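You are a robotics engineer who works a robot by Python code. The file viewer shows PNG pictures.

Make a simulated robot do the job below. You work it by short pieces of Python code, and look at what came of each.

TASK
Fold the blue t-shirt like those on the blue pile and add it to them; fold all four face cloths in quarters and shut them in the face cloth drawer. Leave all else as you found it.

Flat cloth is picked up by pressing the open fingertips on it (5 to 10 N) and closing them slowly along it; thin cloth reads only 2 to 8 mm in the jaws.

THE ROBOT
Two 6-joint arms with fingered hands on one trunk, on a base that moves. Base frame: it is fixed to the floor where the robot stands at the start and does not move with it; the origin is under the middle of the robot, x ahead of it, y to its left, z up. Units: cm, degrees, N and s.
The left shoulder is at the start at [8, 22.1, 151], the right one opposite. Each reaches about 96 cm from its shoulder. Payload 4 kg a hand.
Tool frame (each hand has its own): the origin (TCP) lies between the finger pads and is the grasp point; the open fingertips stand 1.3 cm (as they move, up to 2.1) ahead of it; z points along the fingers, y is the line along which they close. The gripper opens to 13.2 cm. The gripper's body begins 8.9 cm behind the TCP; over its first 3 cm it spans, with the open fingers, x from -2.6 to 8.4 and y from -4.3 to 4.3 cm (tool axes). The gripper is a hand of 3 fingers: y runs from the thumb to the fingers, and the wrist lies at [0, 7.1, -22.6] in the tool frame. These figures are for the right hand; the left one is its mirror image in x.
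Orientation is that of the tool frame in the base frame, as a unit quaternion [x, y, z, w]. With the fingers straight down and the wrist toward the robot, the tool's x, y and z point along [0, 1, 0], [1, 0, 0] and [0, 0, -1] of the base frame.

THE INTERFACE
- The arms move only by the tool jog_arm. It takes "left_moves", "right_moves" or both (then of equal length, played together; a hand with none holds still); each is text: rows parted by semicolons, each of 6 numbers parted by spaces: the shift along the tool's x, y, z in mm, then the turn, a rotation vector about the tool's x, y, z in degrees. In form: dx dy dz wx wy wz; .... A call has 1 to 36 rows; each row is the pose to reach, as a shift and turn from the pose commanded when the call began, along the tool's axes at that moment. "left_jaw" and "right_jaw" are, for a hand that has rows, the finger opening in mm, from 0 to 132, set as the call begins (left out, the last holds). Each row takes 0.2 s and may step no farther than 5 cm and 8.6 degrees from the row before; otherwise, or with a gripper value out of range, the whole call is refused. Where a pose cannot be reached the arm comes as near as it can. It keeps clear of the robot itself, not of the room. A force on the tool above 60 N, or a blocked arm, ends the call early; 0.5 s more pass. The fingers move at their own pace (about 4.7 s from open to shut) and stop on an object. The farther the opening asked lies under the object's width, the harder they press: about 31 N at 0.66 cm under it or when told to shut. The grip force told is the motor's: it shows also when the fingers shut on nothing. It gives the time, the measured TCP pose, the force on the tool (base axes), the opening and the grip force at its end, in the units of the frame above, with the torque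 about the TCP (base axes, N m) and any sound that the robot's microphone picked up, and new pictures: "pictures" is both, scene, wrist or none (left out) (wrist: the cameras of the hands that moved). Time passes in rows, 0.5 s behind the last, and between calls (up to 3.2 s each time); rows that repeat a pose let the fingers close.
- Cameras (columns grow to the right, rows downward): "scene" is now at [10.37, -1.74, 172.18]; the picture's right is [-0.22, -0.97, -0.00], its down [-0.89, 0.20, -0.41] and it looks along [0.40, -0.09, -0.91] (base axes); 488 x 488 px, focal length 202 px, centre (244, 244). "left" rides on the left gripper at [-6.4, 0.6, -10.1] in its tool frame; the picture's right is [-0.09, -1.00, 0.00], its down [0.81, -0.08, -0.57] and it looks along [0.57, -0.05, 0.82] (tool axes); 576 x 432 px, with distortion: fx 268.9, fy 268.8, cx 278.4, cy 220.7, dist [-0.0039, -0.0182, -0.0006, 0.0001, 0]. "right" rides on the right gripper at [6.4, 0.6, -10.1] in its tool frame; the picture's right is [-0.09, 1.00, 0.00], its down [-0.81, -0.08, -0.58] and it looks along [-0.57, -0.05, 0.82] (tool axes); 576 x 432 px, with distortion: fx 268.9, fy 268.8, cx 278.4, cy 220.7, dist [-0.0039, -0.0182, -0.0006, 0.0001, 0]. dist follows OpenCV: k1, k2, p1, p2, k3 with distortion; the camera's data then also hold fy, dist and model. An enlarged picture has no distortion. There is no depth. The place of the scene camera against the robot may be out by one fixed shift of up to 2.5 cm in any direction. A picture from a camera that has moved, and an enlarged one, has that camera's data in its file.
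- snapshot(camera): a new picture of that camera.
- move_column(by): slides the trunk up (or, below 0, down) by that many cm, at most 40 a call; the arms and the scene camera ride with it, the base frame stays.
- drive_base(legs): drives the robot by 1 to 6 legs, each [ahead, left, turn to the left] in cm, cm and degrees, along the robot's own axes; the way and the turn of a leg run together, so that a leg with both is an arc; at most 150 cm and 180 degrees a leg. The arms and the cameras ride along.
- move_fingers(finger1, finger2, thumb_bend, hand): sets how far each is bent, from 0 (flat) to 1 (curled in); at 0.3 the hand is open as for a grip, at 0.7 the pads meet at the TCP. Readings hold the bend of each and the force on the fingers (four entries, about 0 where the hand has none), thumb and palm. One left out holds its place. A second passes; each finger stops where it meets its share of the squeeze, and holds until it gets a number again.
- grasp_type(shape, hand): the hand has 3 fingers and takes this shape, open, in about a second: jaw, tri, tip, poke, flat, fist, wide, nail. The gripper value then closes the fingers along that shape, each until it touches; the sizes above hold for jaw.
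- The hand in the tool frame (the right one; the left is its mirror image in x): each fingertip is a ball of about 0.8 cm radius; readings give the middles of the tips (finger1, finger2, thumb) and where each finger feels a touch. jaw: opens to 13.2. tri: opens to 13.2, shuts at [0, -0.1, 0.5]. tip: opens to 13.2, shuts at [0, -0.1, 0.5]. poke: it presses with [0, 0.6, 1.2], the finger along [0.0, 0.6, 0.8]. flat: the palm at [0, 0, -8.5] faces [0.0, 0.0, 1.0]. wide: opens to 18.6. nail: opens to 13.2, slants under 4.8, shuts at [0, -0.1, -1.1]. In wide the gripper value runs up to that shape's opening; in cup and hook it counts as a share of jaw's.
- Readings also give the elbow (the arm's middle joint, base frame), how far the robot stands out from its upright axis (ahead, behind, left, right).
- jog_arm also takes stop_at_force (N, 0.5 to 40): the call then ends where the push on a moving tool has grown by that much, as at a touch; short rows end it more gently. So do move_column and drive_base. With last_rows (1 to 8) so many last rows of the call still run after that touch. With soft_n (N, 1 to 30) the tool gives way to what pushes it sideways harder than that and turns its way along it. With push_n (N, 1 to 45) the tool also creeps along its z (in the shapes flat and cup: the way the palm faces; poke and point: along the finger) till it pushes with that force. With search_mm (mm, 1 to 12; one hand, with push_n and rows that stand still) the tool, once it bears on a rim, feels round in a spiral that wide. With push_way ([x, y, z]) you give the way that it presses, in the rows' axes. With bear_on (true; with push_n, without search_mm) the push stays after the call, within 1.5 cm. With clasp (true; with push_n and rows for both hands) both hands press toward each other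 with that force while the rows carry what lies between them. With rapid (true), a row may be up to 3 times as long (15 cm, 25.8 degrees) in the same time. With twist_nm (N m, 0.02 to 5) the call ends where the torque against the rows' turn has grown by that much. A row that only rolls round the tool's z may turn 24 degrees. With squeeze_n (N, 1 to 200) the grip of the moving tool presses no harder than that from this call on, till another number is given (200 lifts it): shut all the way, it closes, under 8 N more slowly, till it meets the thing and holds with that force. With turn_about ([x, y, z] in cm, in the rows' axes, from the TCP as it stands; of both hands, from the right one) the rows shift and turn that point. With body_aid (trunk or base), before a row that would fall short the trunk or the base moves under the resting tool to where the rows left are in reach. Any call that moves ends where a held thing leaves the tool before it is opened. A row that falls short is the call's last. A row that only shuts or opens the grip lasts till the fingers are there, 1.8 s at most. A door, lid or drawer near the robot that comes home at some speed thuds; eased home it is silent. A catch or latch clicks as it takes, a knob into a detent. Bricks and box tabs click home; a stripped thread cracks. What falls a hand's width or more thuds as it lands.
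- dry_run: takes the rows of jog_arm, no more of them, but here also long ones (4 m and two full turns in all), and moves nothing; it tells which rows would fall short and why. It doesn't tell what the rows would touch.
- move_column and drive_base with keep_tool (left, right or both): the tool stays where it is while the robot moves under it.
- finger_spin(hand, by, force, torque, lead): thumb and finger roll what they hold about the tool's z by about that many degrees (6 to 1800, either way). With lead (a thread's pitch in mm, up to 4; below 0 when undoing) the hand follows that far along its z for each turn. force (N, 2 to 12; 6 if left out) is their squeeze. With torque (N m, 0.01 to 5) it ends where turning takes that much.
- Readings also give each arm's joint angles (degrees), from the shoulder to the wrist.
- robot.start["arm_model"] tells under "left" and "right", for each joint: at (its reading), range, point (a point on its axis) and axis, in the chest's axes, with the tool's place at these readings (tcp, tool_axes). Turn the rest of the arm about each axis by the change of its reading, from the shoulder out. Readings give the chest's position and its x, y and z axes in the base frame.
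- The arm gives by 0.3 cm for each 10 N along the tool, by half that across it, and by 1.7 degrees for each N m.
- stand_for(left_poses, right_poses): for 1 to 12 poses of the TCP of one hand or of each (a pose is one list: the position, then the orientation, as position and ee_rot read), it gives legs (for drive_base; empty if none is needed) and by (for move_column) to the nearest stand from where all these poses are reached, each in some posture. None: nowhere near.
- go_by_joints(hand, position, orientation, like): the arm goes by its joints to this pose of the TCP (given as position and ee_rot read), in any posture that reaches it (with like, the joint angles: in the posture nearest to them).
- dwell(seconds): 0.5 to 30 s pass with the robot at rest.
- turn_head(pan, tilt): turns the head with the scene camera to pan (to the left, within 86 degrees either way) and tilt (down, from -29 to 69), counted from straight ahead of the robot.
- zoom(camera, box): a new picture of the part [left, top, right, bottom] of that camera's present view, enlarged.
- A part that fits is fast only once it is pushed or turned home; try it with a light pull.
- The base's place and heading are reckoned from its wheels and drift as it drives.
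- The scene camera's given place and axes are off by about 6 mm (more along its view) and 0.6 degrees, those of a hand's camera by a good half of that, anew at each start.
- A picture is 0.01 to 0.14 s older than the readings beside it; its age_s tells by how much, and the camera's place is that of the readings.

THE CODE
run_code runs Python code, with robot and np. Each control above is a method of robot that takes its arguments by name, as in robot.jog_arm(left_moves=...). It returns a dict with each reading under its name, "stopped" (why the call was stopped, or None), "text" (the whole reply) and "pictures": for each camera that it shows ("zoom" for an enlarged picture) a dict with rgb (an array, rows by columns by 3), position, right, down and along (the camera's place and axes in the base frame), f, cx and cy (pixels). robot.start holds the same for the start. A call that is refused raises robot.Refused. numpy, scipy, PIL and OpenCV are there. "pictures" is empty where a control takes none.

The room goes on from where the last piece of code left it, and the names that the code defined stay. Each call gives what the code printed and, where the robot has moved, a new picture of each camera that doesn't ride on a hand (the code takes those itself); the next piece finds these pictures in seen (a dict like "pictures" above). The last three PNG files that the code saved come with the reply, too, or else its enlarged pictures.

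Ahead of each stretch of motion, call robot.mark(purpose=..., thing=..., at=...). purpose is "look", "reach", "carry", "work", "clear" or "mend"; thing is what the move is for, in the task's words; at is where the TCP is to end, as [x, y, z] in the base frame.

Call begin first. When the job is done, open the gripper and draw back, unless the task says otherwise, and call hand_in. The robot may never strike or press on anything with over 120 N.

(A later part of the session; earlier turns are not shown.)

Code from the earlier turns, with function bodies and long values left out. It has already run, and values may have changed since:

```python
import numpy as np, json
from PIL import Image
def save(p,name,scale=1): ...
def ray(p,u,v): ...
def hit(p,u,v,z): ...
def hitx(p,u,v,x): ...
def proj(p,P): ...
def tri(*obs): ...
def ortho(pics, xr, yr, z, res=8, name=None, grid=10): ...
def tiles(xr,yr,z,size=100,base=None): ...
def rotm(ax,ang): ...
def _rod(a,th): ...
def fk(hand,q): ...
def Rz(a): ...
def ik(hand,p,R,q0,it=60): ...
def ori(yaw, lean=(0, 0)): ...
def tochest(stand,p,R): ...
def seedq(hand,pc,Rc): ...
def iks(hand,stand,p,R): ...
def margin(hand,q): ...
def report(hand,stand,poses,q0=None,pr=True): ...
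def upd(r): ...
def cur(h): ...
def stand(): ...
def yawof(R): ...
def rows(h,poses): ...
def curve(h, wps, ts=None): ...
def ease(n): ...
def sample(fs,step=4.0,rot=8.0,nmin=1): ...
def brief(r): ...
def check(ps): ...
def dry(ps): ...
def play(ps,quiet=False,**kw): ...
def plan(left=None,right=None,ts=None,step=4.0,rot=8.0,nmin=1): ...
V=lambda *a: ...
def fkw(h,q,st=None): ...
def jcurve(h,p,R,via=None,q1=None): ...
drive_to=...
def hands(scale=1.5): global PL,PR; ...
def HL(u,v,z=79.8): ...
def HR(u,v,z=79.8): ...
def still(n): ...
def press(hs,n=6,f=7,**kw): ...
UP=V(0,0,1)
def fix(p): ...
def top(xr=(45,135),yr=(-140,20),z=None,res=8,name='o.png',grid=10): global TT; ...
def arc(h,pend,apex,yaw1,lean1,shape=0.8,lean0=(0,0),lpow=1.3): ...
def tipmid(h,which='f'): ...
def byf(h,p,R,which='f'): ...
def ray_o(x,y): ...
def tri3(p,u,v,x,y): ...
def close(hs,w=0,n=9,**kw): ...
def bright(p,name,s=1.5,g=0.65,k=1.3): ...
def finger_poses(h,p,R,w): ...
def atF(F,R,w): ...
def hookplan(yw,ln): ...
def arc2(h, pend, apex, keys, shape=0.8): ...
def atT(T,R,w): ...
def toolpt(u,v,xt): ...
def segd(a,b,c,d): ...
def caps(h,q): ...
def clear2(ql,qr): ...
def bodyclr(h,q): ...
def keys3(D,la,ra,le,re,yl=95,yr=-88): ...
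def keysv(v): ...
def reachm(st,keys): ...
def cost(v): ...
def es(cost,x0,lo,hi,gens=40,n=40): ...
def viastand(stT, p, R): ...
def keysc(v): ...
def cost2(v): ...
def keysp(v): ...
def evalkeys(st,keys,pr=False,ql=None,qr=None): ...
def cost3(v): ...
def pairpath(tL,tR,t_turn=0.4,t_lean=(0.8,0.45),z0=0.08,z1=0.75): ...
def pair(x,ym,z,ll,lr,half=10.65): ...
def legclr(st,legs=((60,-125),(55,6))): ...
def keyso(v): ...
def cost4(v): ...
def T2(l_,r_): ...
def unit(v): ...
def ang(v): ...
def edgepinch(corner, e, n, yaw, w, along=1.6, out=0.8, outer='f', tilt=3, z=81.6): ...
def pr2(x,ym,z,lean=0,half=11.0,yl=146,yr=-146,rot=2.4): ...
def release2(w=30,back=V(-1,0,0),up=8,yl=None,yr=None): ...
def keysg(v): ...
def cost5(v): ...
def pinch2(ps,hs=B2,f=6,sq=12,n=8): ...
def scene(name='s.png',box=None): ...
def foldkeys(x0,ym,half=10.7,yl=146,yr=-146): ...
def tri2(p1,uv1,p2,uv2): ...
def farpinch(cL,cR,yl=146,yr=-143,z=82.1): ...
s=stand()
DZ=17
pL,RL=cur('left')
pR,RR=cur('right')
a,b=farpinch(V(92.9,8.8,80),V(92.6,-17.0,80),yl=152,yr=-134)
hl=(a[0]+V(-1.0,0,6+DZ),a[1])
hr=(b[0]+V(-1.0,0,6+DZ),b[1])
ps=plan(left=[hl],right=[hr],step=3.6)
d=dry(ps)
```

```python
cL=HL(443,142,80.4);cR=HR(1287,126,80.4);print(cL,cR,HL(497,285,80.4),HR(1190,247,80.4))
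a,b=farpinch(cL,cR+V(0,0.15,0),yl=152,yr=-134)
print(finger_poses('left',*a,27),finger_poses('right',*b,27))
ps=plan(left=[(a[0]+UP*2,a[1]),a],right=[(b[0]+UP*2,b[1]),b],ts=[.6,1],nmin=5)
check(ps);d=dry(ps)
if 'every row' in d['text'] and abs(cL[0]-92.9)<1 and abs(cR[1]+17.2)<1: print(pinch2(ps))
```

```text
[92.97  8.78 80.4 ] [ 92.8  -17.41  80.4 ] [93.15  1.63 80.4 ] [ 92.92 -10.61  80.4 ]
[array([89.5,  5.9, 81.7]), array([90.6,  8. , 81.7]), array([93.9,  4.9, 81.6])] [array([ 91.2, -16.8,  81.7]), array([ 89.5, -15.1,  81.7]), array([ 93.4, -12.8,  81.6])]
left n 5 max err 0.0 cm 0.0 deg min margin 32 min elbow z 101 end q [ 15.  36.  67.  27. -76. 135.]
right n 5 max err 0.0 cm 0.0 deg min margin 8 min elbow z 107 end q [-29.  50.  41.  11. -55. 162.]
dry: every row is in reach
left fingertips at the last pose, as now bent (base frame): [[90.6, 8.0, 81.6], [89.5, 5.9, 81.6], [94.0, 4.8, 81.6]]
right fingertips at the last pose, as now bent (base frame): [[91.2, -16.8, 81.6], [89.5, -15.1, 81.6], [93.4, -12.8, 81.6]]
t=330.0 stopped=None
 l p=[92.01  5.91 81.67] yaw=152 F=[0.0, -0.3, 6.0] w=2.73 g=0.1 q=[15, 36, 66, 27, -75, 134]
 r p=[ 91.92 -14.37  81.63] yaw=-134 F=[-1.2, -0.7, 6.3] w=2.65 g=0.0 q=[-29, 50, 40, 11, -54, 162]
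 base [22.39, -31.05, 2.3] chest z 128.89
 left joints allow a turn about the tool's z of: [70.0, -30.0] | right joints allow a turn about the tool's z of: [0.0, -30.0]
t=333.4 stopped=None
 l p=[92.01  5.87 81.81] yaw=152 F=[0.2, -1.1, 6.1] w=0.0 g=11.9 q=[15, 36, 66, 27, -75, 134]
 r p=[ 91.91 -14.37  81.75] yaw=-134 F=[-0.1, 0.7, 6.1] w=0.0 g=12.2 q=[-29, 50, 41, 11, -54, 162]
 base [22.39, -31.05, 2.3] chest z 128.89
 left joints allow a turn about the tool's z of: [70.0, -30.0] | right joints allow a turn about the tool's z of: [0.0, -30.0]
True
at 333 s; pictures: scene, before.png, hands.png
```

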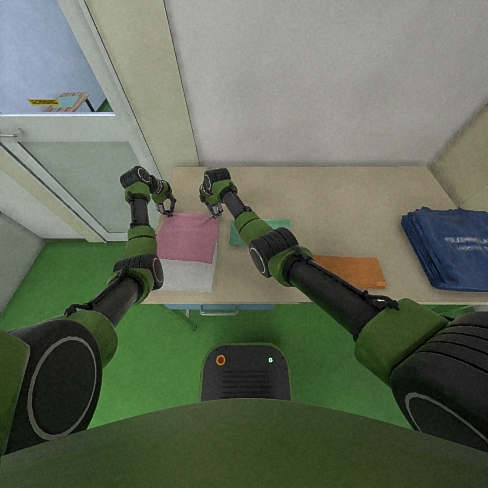

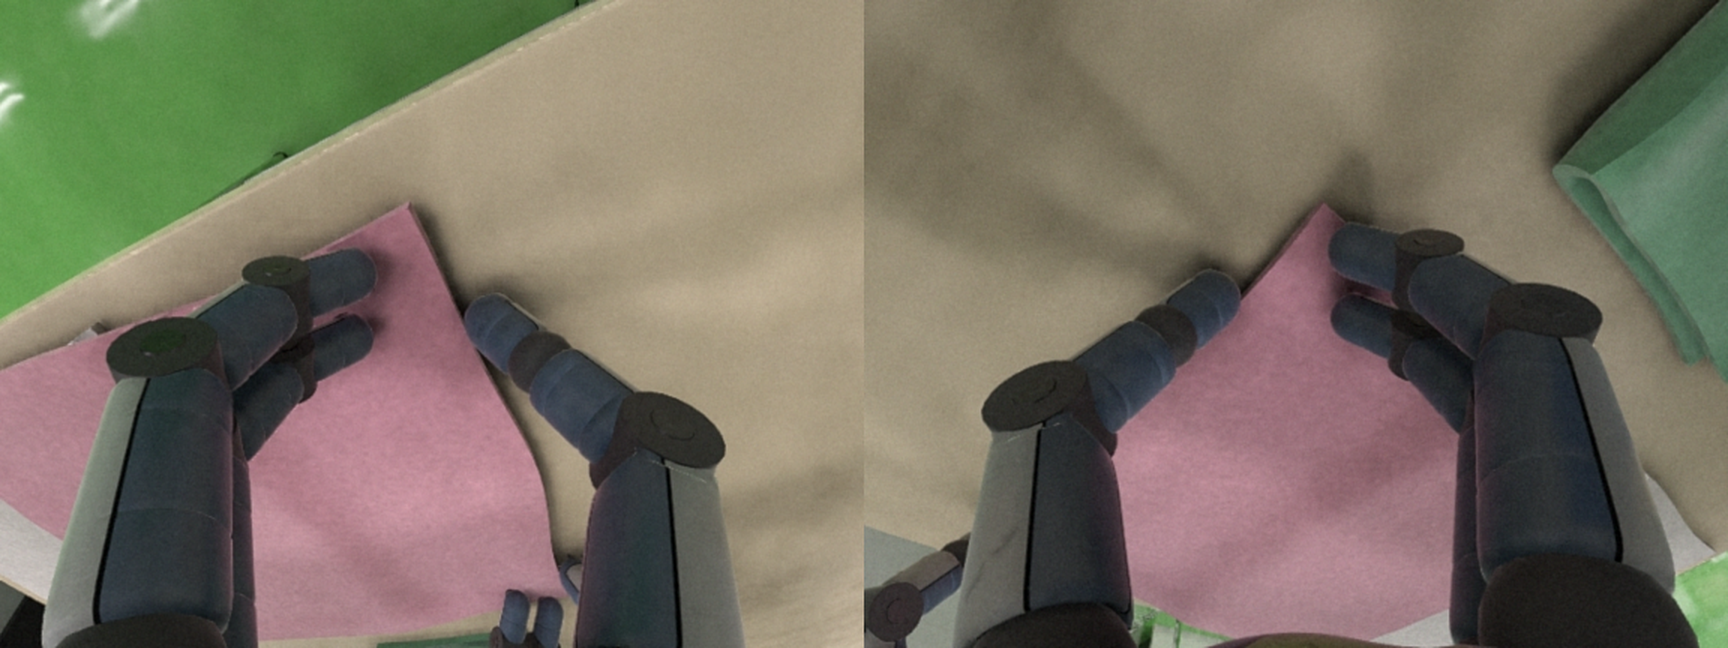

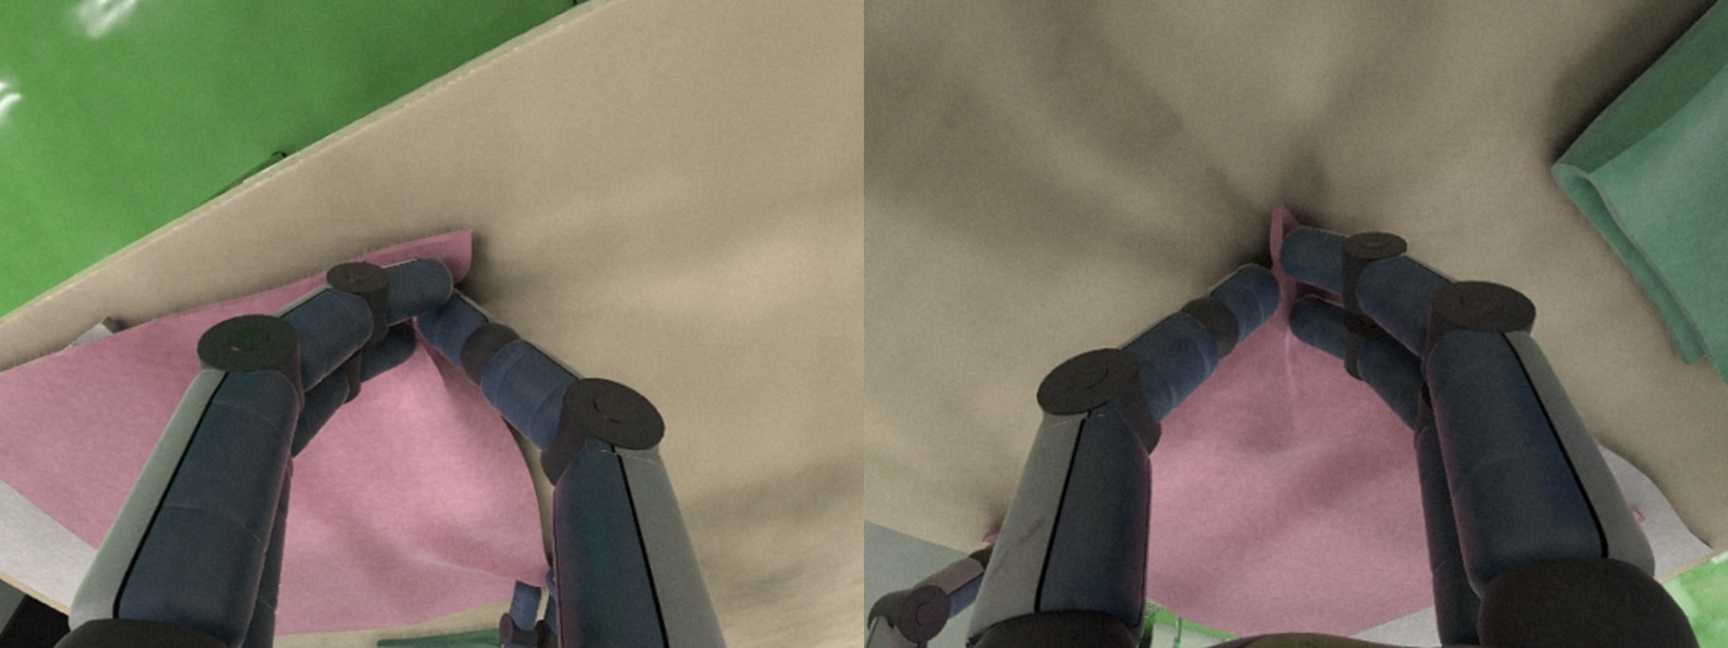

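```python
def foldkeys(x0,ym,half=10.2,yl=146,yr=-143):
    W=[(x0-5.5,106.2,-3),(x0+1.5,104.1,-4),(x0+7.5,101.4,-6),(x0+12.5,97,-8),(x0+16,90.5,-10),(x0+12.5,92.2,0),(x0+6.7,89,14),(x0+2.2,83.3,26)]
    return [pr2(x,ym+(x-x0)*0.042,z,l,half=half,yl=yl,yr=yr) for x,z,l in W]
for xr in (4,7,10):
    for yr_ in (-36,-33):
        for zc in (146,):
            K=[(k[0],k[1],(0,0)) for k in foldkeys(58.5,-35)]
            print(xr,yr_,np.round(evalkeys((xr,yr_,2.3,zc),K),1),round(reachm((xr,yr_,2.3,zc),K),1))
pL,RL=cur('left');pR,RR=cur('right')
ps=plan(left=[(pL+V(-3.5,0,5),RL),(pL+V(-9,-1,8),ori(151)),(pL+V(-15.5,-2,8.7),ori(150))],right=[(pR+V(-3.5,0,5),RR),(pR+V(-9,-1,8),ori(-132)),(pR+V(-15.5,-2,8.7),ori(-130))],step=2.8)
check(ps);d=dry(ps)
if 'every row' in d['text']:
    robot.mark(purpose='carry',thing='pink face cloth',at=[76,-16,107])
    r=play(ps);hands();Image.open('hands.png').save('before.png')
    scene(box=[100,160,300,360])
```

```text
4 -36 [ 0.   5.7 10.9  2.1] 2.5
4 -33 [ 0.   2.5 10.9  1.6] 2.1
7 -36 [ 0.   4.7 10.9  2.1] 5.1
7 -33 [ 0.   1.3 10.9  1.6] 4.8
10 -36 [ 0.   3.6 10.9  1.7] 7.7
10 -33 [ 0.   0.  10.9  1.1] 7.3
left n 9 max err 0.0 cm 0.0 deg min margin 15 min elbow z 94 end q [  19.   18.  111.   31. -100.  142.]
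right n 9 max err 0.0 cm 0.0 deg min margin 3 min elbow z 97 end q [-35.  27.  96.   8. -84. 169.]
dry: every row is in reach
left fingertips at the last pose, as now bent (base frame): [[77.2, 4.9, 89.9], [75.2, 3.3, 89.7], [77.2, 3.6, 89.8]]
right fingertips at the last pose, as now bent (base frame): [[76.8, -17.8, 89.5], [74.9, -16.3, 89.5], [77.0, -15.7, 89.5]]
t=335.8 stopped=None
 l p=[76.55  3.95 90.27] yaw=150 F=[-0.1, 0.2, 0.2] w=0.0 g=12.3 q=[19, 18, 112, 30, -100, 142]
 r p=[ 76.36 -16.45  90.13] yaw=-130 F=[0.2, 0.0, -0.5] w=0.0 g=12.0 q=[-35, 27, 97, 8, -84, 170]
 base [22.39, -31.05, 2.3] chest z 128.88
 left joints allow a turn about the tool's z of: [30.0, -30.0] | right joints allow a turn about the tool's z of: [0.0, -80.0]
at 336 s; pictures: scene, hands.png, before.png, s.png
```

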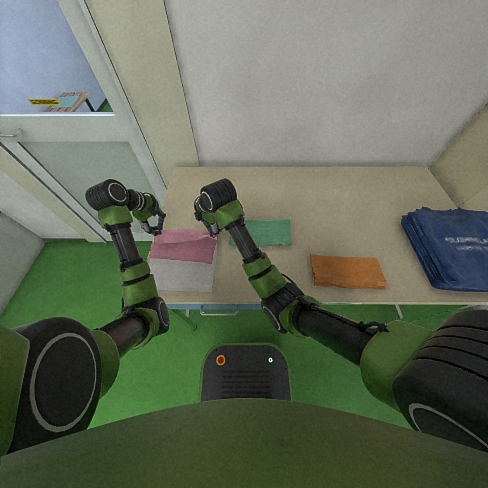

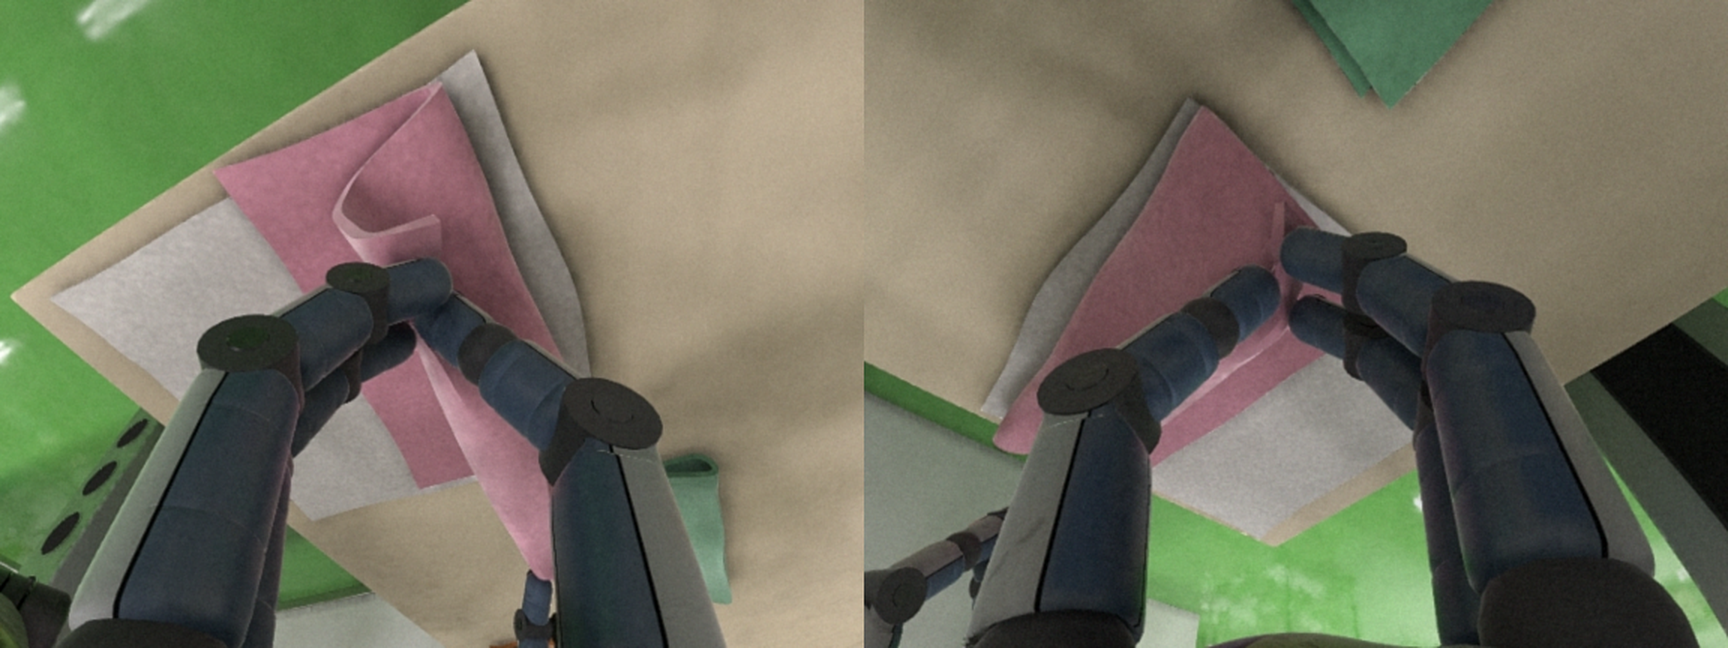

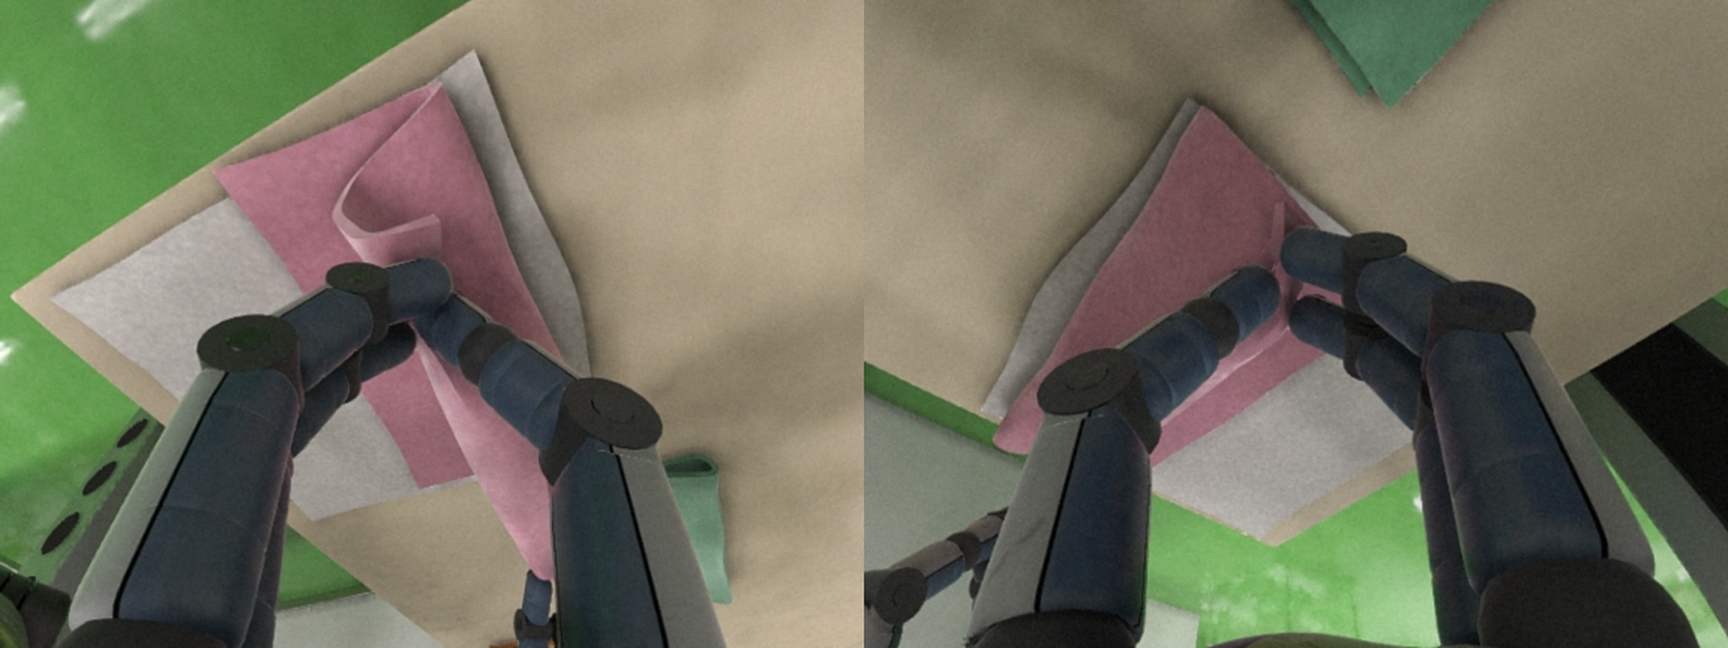

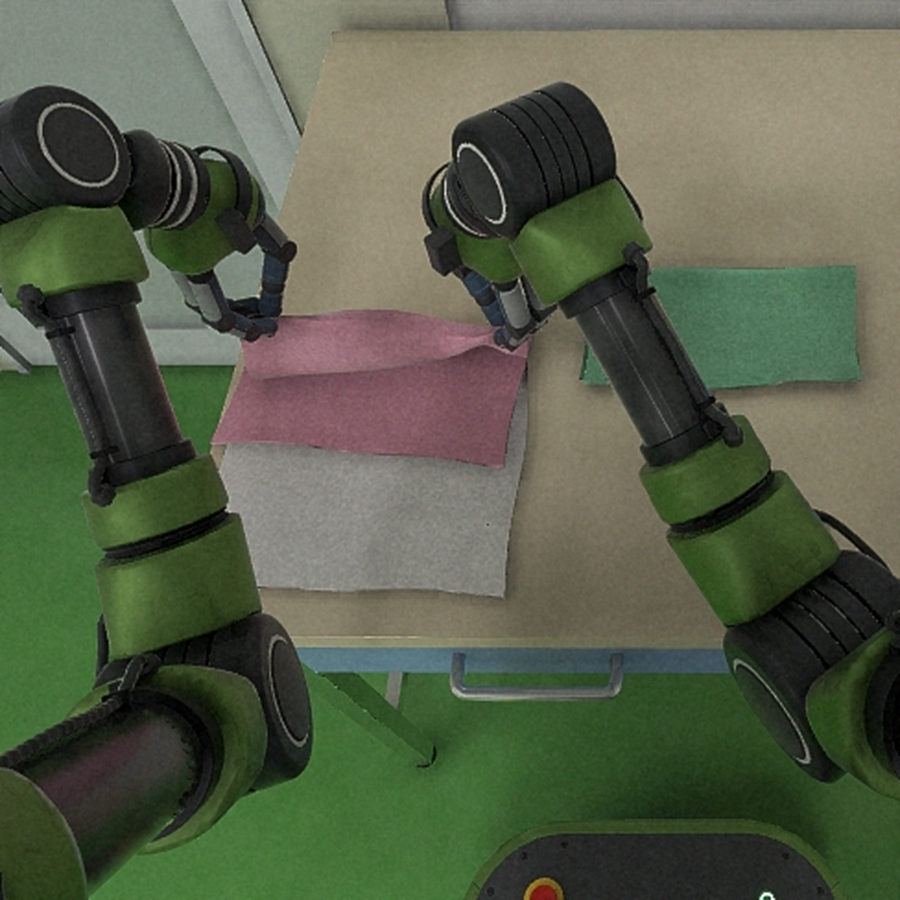

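```python
r=upd(robot.move_column(by=17.3));brief(r)
hands();Image.open('hands.png').save('before.png')
stT=(7.0,-35.3,2.3,stand()[3]);X0,YM=58.5,-35.0
FK=foldkeys(X0,YM,yl=145)
print(np.round(evalkeys(stT,[(k[0],k[1],(0,0)) for k in FK]),1))
vl=viastand(stT,FK[0][0][0]+UP*.3,FK[0][0][1]);vr=viastand(stT,FK[0][1][0]+UP*.3,FK[0][1][1])
pL,RL=cur('left');pR,RR=cur('right')
ps=plan(left=[(pL+V(-4.5,-9,.3),ori(149)),vl],right=[(pR+V(-4.5,-9,.3),ori(-133)),vr],ts=[.4,1],step=3.0)
check(ps);d=dry(ps)
if 'every row' in d['text']:
    robot.mark(purpose='carry',thing='pink face cloth',at=[53,-45,106.5])
    r=play(ps)
    r=drive_to(stT[0]-0.33,stT[1],stT[2])
    hands();scene(box=[170,200,330,360])
```

```text
t=339.1 stopped=None
 l p=[ 76.49   3.96 107.5 ] yaw=150 F=[-0.1, 0.2, 0.3] w=0.0 g=11.5 q=[19, 18, 112, 30, -100, 142]
 r p=[ 76.41 -16.37 107.38] yaw=-130 F=[0.2, 0.0, -0.7] w=0.0 g=11.7 q=[-35, 27, 97, 8, -84, 170]
 base [22.39, -31.05, 2.3] chest z 146.13
[ 0.   4.8 10.9  2. ]
left n 11 max err 0.0 cm 0.0 deg min margin 5 min elbow z 109 end q [-16.   5. 127.  13. -96. 167.]
right n 11 max err 0.0 cm 0.0 deg min margin 2 min elbow z 109 end q [-10.   4. 128.  18. -98. 161.]
dry: every row is in reach
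left fingertips at the last pose, as now bent (base frame): [[68.9, -19.7, 106.1], [66.8, -21.2, 106.0], [68.7, -21.0, 106.0]]
right fingertips at the last pose, as now bent (base frame): [[69.3, -42.6, 105.9], [67.8, -40.7, 106.0], [69.9, -40.5, 105.9]]
t=345.4 stopped=None
 l p=[ 68.18 -20.67 106.52] yaw=147 F=[0.0, -0.2, 0.5] w=0.0 g=11.6 q=[-16, 5, 128, 13, -97, 167]
 r p=[ 69.28 -41.17 106.58] yaw=-140 F=[-0.4, 0.3, -0.1] w=0.0 g=11.8 q=[-10, 4, 128, 18, -98, 161]
 base [22.39, -31.05, 2.3] chest z 146.13
 left joints allow a turn about the tool's z of: [50.0, 0.0] | right joints allow a turn about the tool's z of: [10.0, -40.0]
t=347.8 stopped=None
 l p=[ 52.32 -24.92 106.46] yaw=147 F=[0.0, -1.2, 0.2] w=0.0 g=11.9 q=[-16, 5, 128, 13, -97, 167]
 r p=[ 53.4  -45.42 106.47] yaw=-140 F=[-0.2, 0.2, -0.6] w=0.0 g=12.2 q=[-10, 4, 128, 18, -98, 161]
 base [6.22, -35.62, 2.4] chest z 146.13
at 350 s; pictures: scene, before.png, hands.png, s.png
```

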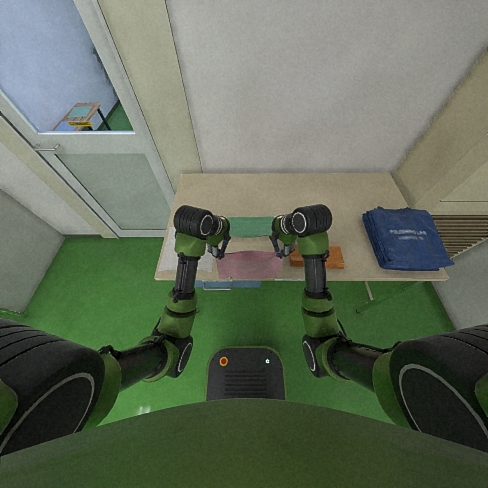

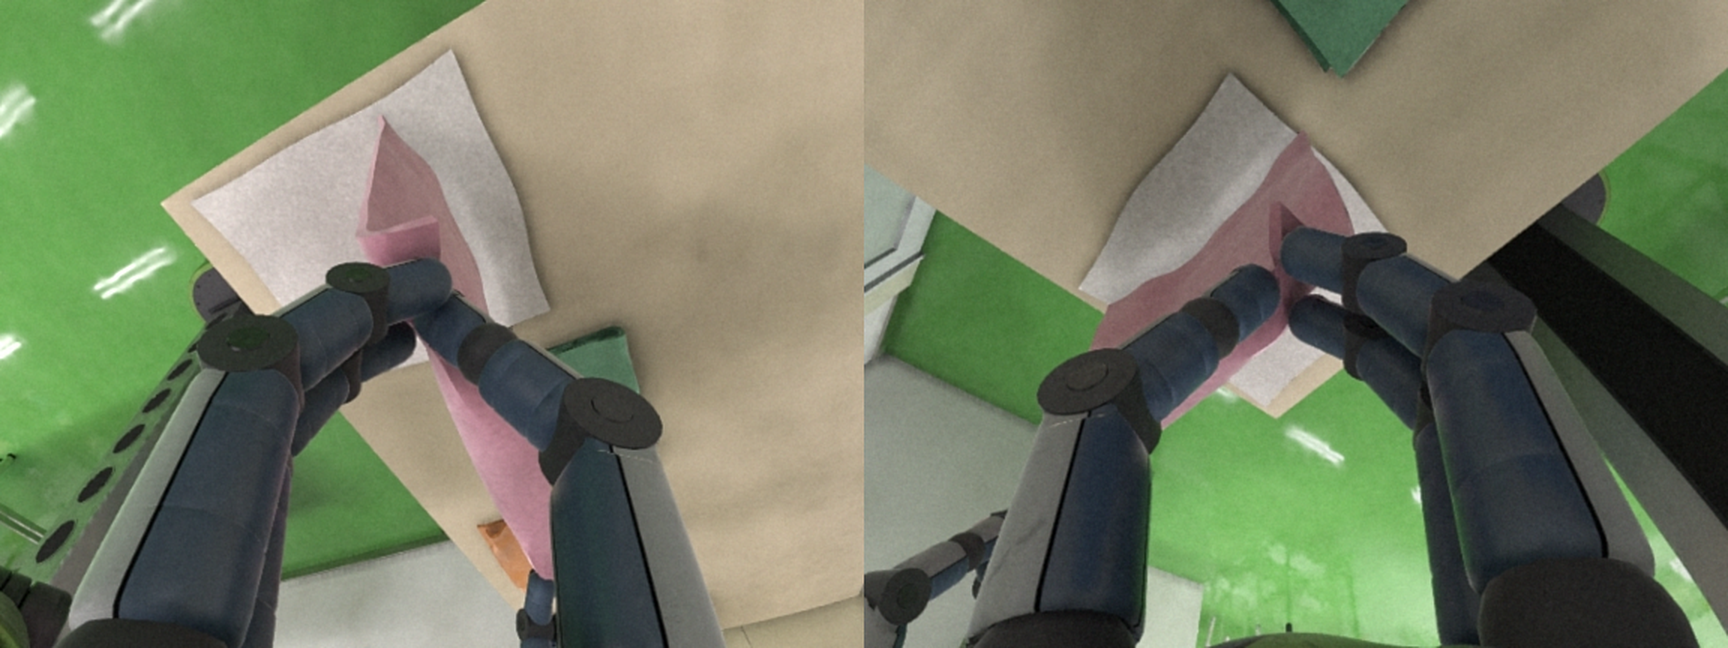

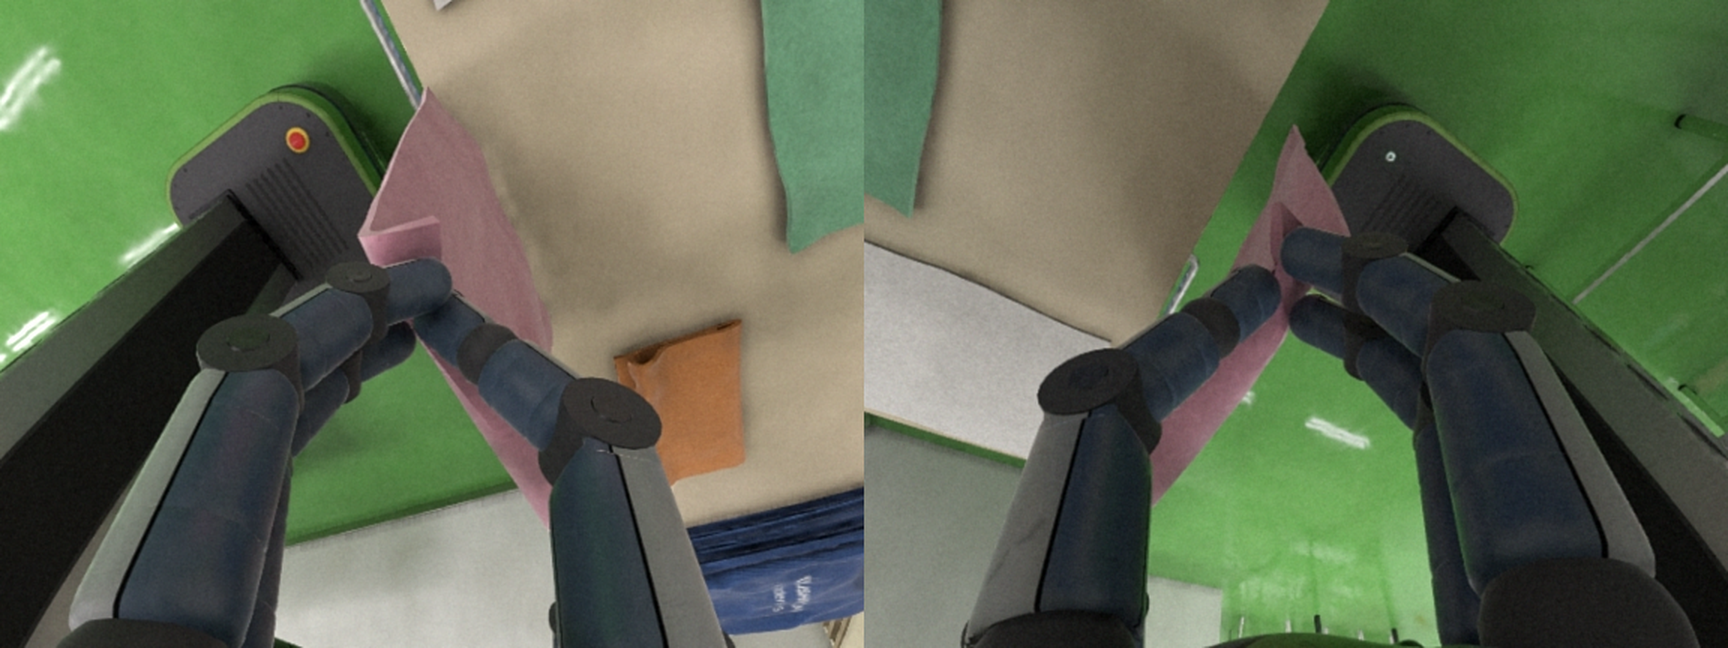

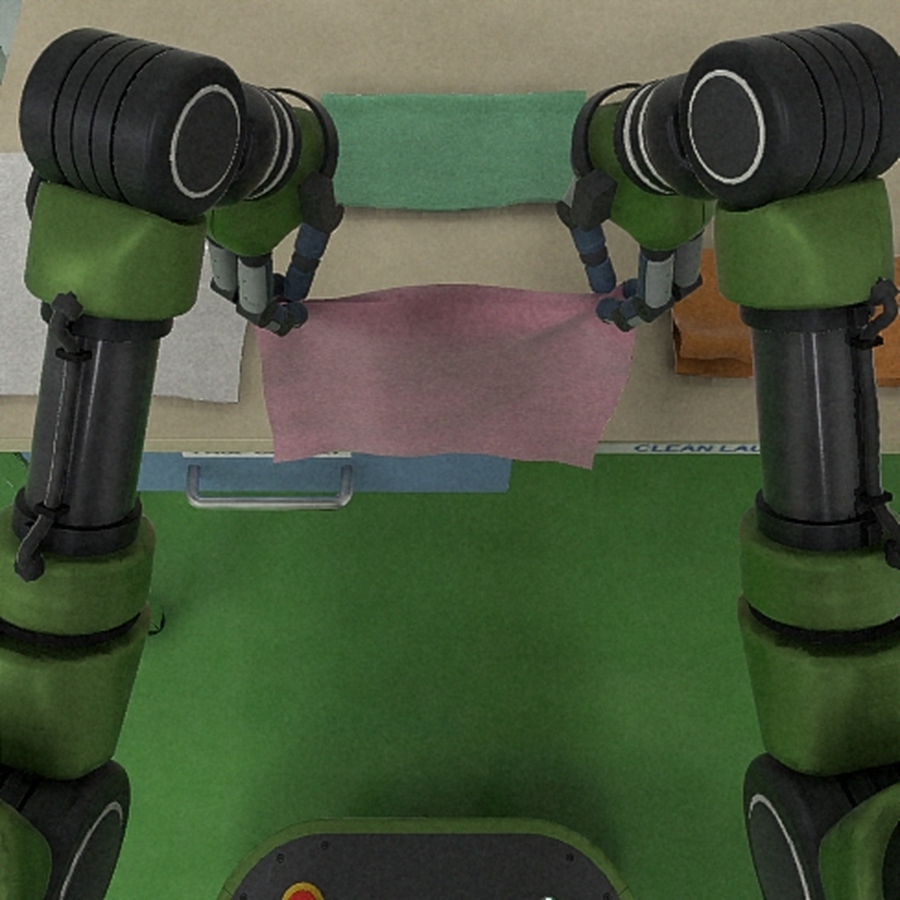

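```python
robot.mark(purpose='work',thing='pink face cloth',at=[75,-44.5,90.5])
FK=foldkeys(X0,-35.3,half=10.25,yl=145)
FK[1]=pr2(X0+1,-35.3,103.7,-4,half=10.25,yl=145,yr=-143)
ps=plan(left=[k[0] for k in FK[1:5]],right=[k[1] for k in FK[1:5]],step=2.6,rot=5)
check(ps);d=dry(ps)
if 'every row' in d['text']:
    r=play(ps)
    hands();top(xr=(45,105),yr=(-65,15),res=10)
```

```text
left n 13 max err 0.0 cm 0.0 deg min margin 5 min elbow z 109 end q [-10.  36.  54.  20. -63. 152.]
right n 13 max err 0.0 cm 0.0 deg min margin 12 min elbow z 109 end q [ -5.  35.  55.  23. -66. 146.]
dry: every row is in reach
left fingertips at the last pose, as now bent (base frame): [[74.6, -23.5, 90.0], [72.6, -25.0, 90.2], [74.5, -24.8, 90.1]]
right fingertips at the last pose, as now bent (base frame): [[74.9, -46.3, 90.0], [73.4, -44.5, 90.2], [75.5, -44.3, 89.9]]
t=353.5 stopped=None
 l p=[ 74.02 -24.38  90.54] yaw=147 F=[0.0, -1.0, 0.4] w=0.0 g=12.3 q=[-10, 35, 56, 19, -64, 152]
 r p=[ 74.84 -44.9   90.51] yaw=-140 F=[-0.5, -0.3, -0.2] w=0.0 g=11.9 q=[-5, 34, 58, 22, -67, 146]
 base [6.23, -35.62, 2.4] chest z 146.13
 left joints allow a turn about the tool's z of: [50.0, -10.0] | right joints allow a turn about the tool's z of: [20.0, -50.0]
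at 354 s; pictures: scene, hands.png, o.png
```

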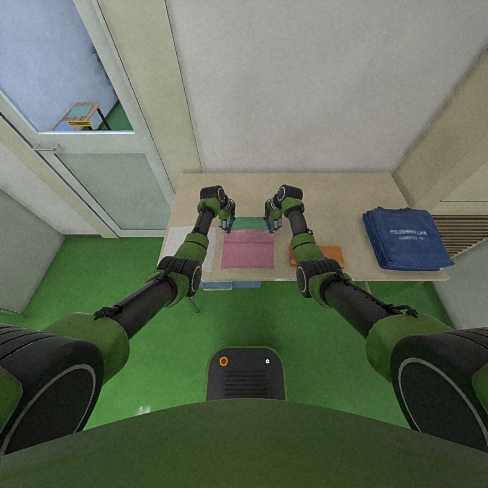

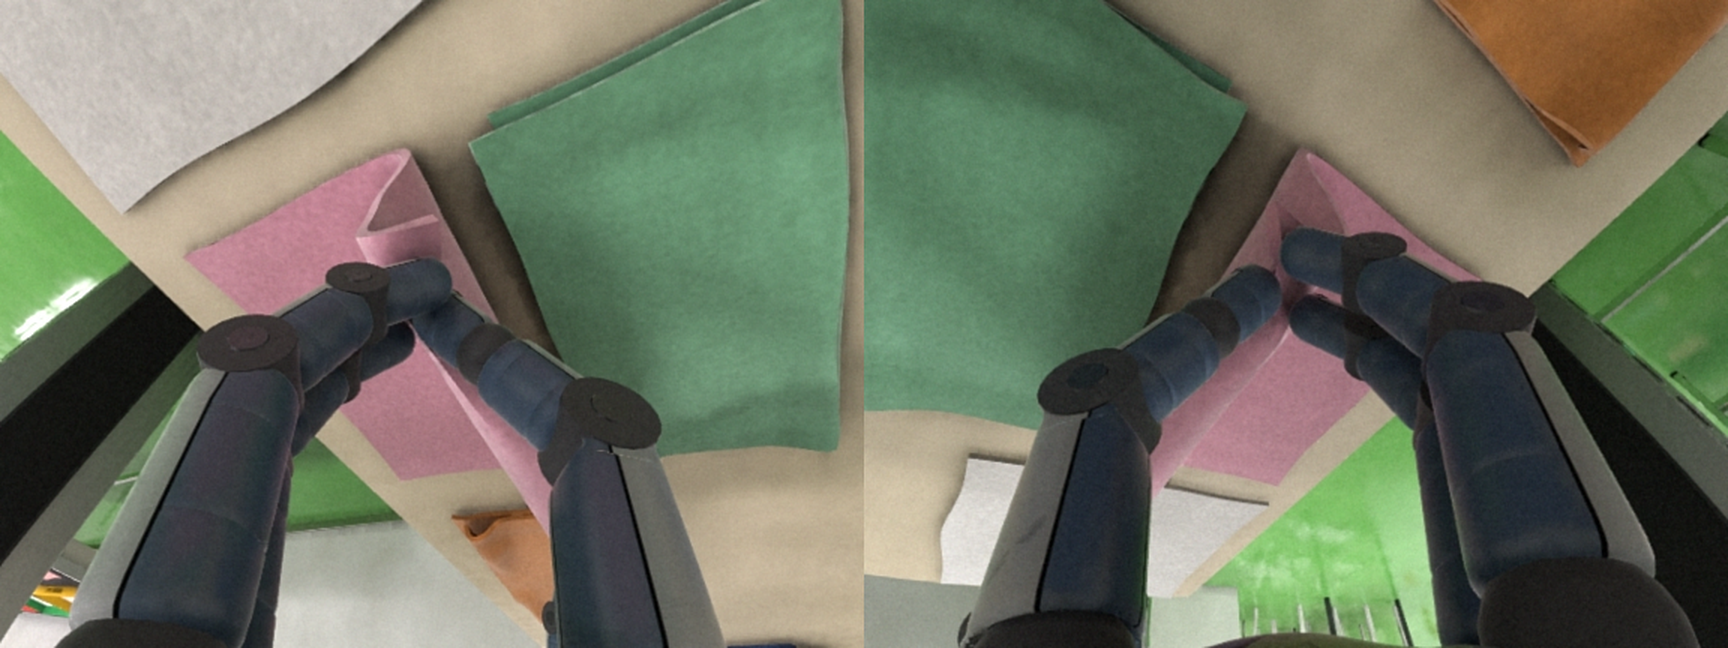

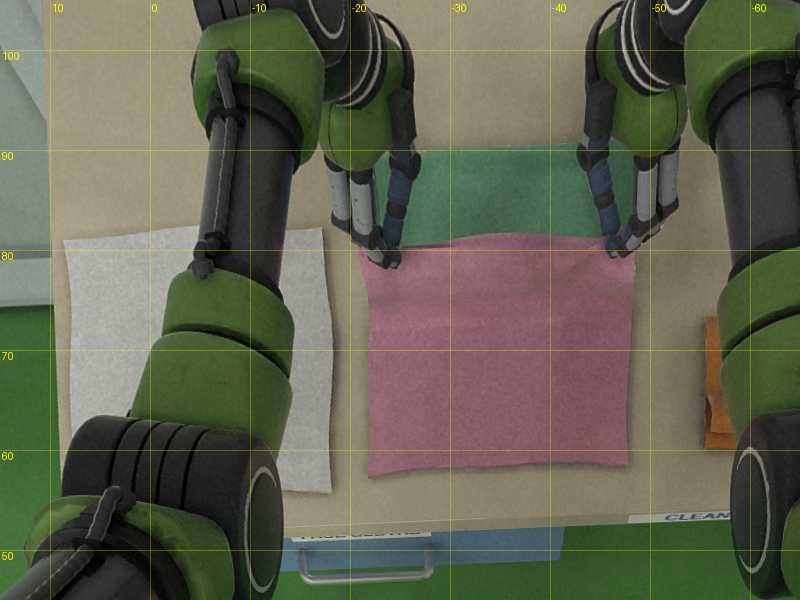

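```python
nL=HL(187,255,80.3);nR=HL(402,480,80.3);print(nL,nR,HR(1279,487,80.3))
x0=58.0
W=[(x0+12.5,92.4,0),(x0+6.9,89.1,14),(x0+2.4,83.3,26)]
K=[pr2(x,-34.65+(x-74.4)*0.042,z,l,half=10.25,yl=145,yr=-143) for x,z,l in W]
print([np.round(k[0],1) for k in K[-1]])
ps=plan(left=[k[0] for k in K],right=[k[1] for k in K],step=2.2,rot=5)
check(ps);d=dry(ps)
```

```text
[ 57.59 -21.34  80.3 ] [ 58.38 -47.58  80.3 ] [ 57.48 -21.77  80.3 ]
[array([ 60. , -25. ,  83.3]), array([ 60.8, -45.5,  83.3])]
left n 11 max err 0.0 cm 0.0 deg min margin 18 min elbow z 108 end q [-18.  -8.  92.  16. -22. 146.]
right n 11 max err 0.0 cm 0.0 deg min margin 25 min elbow z 108 end q [-10.  -9.  93.  33. -26. 125.]
dry: every row is in reach
left fingertips at the last pose, as now bent (base frame): [[60.8, -24.1, 83.3], [59.0, -25.6, 82.2], [60.7, -25.4, 83.2]]
right fingertips at the last pose, as now bent (base frame): [[61.2, -46.9, 82.9], [59.8, -45.0, 82.3], [61.7, -44.8, 83.3]]
at 354 s; pictures: scene
```

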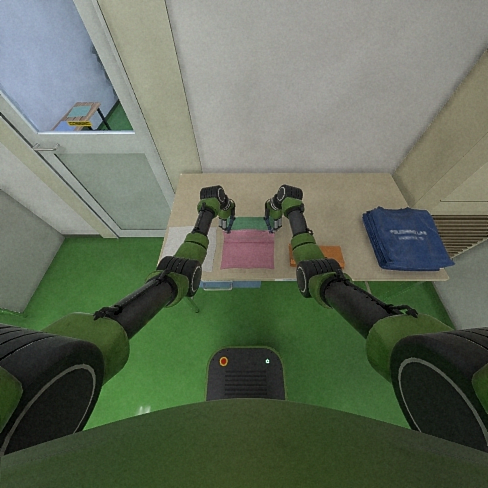

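```python
K=[pr2(x,-34.6,z,l,half=10.25,yl=145,yr=-143) for x,z,l in W]
ps=plan(left=[k[0] for k in K],right=[k[1] for k in K],step=2.2,rot=5)
d=dry(ps)
if 'every row' in d['text']:
    robot.mark(purpose='work',thing='pink face cloth',at=[60.8,-44.8,83.3])
    r=play(ps)
    hands();top(xr=(45,105),yr=(-65,15),res=10)
```

```text
dry: every row is in reach
left fingertips at the last pose, as now bent (base frame): [[60.8, -23.4, 83.3], [59.0, -25.0, 82.2], [60.7, -24.8, 83.2]]
right fingertips at the last pose, as now bent (base frame): [[61.2, -46.2, 82.9], [59.8, -44.4, 82.2], [61.7, -44.2, 83.3]]
t=356.9 stopped=None
 l p=[ 59.92 -24.39  83.3 ] yaw=145 F=[-1.0, 0.7, 2.0] w=0.0 g=11.5 q=[-17, -8, 92, 18, -22, 144]
 r p=[ 60.88 -44.83  83.37] yaw=-138 F=[1.4, 0.7, 0.0] w=0.0 g=12.1 q=[-11, -9, 93, 30, -26, 128]
 base [6.23, -35.62, 2.4] chest z 146.13
 left joints allow a turn about the tool's z of: [330.0, 0.0] | right joints allow a turn about the tool's z of: [0.0, -330.0]
at 357 s; pictures: scene, hands.png, o.png
```

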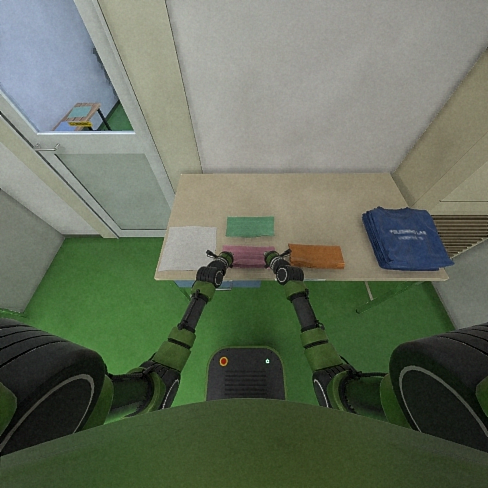

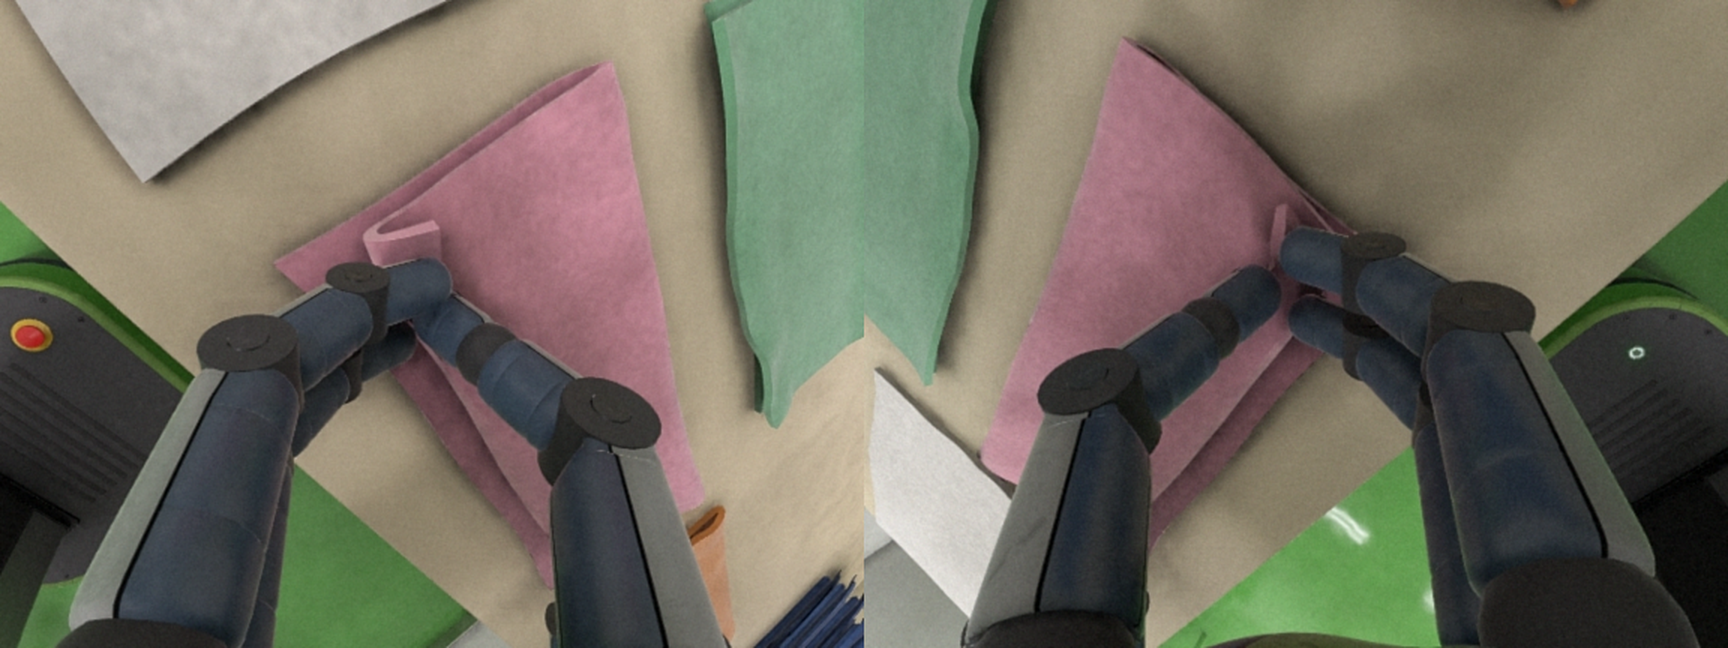

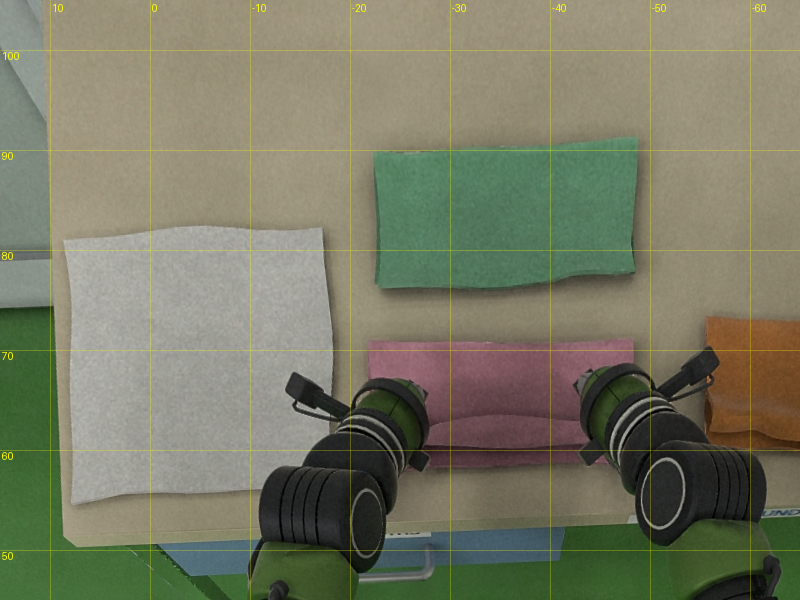

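```python
wa,wb=farpinch(V(81.0,8.6,80),V(82.2,-17.2,80),yl=148,yr=-140)
def whitekeys(yl=146,yr=-143):
    x0=55.3
    W=[(x0+21,88,-3),(x0+13,92.3,2),(x0+6.9,89.1,14),(x0+2.4,83.3,26)]
    return [(wa,wb)]+[pr2(x,-5.0+(x-x0)*0.035,z,l,half=10.1,yl=yl,yr=yr) for x,z,l in W]
for xr in (8,11,14):
  for yr_ in (-6,-10,-14):
    for zc in (134,140,146):
        K=[(k[0],k[1],(0,0)) for k in whitekeys(yl=150,yr=-137)]
        print(xr,yr_,zc,np.round(evalkeys((xr,yr_,2.4,zc),K),1),round(reachm((xr,yr_,2.4,zc),K),1))
```

```text
8 -6 134 [ 0.   8.  10.3  1.6] 4.9
8 -6 140 [ 0.   8.8 10.3  1.6] 2.1
8 -6 146 [ 1.5 10.1 10.7  1.6] -1.1
8 -10 134 [ 0.  12.  10.3  1.4] 4.3
8 -10 140 [ 0.  14.4 10.3  1.4] 1.5
8 -10 146 [ 2.2 14.5 10.6  1.4] -1.6
8 -14 134 [ 0.  15.5 10.3  0.8] 3.4
8 -14 140 [ 0.  17.6 10.3  0.6] 0.7
8 -14 146 [129.1   0.   11.6   0.7] -2.5
11 -6 134 [ 0.   5.  10.3  2. ] 7.5
11 -6 140 [ 0.   4.7 10.3  1.9] 4.6
11 -6 146 [ 0.   4.4 10.3  1.9] 1.3
11 -10 134 [ 0.  11.3 10.3  1.5] 7.0
11 -10 140 [ 0.  13.7 10.3  1.7] 4.1
11 -10 146 [ 0.  16.4 10.3  1.7] 0.8
11 -14 134 [ 0.  12.1 10.3  0.4] 6.0
11 -14 140 [ 0.  12.2 10.3  0.5] 3.2
11 -14 146 [ 0.  12.3 10.3  0.5] -0.1
14 -6 134 [ 0.   0.9 10.3  1.9] 10.2
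14 -6 140 [ 0.4  0.  10.3  2.1] 7.1
14 -6 146 [ 1.8  0.  10.3  1.9] 3.7
14 -10 134 [ 0.  10.6 10.3  1.5] 9.5
14 -10 140 [ 0.  13.1 10.3  1.7] 6.5
14 -10 146 [ 0.  15.7 10.3  2. ] 3.1
14 -14 134 [ 0.   7.  10.3  0.8] 8.6
14 -14 140 [ 0.   5.6 10.3  0.9] 5.6
14 -14 146 [ 0.1  3.4 10.3  1.1] 2.3
at 357 s; pictures: none, as the robot has not moved
```

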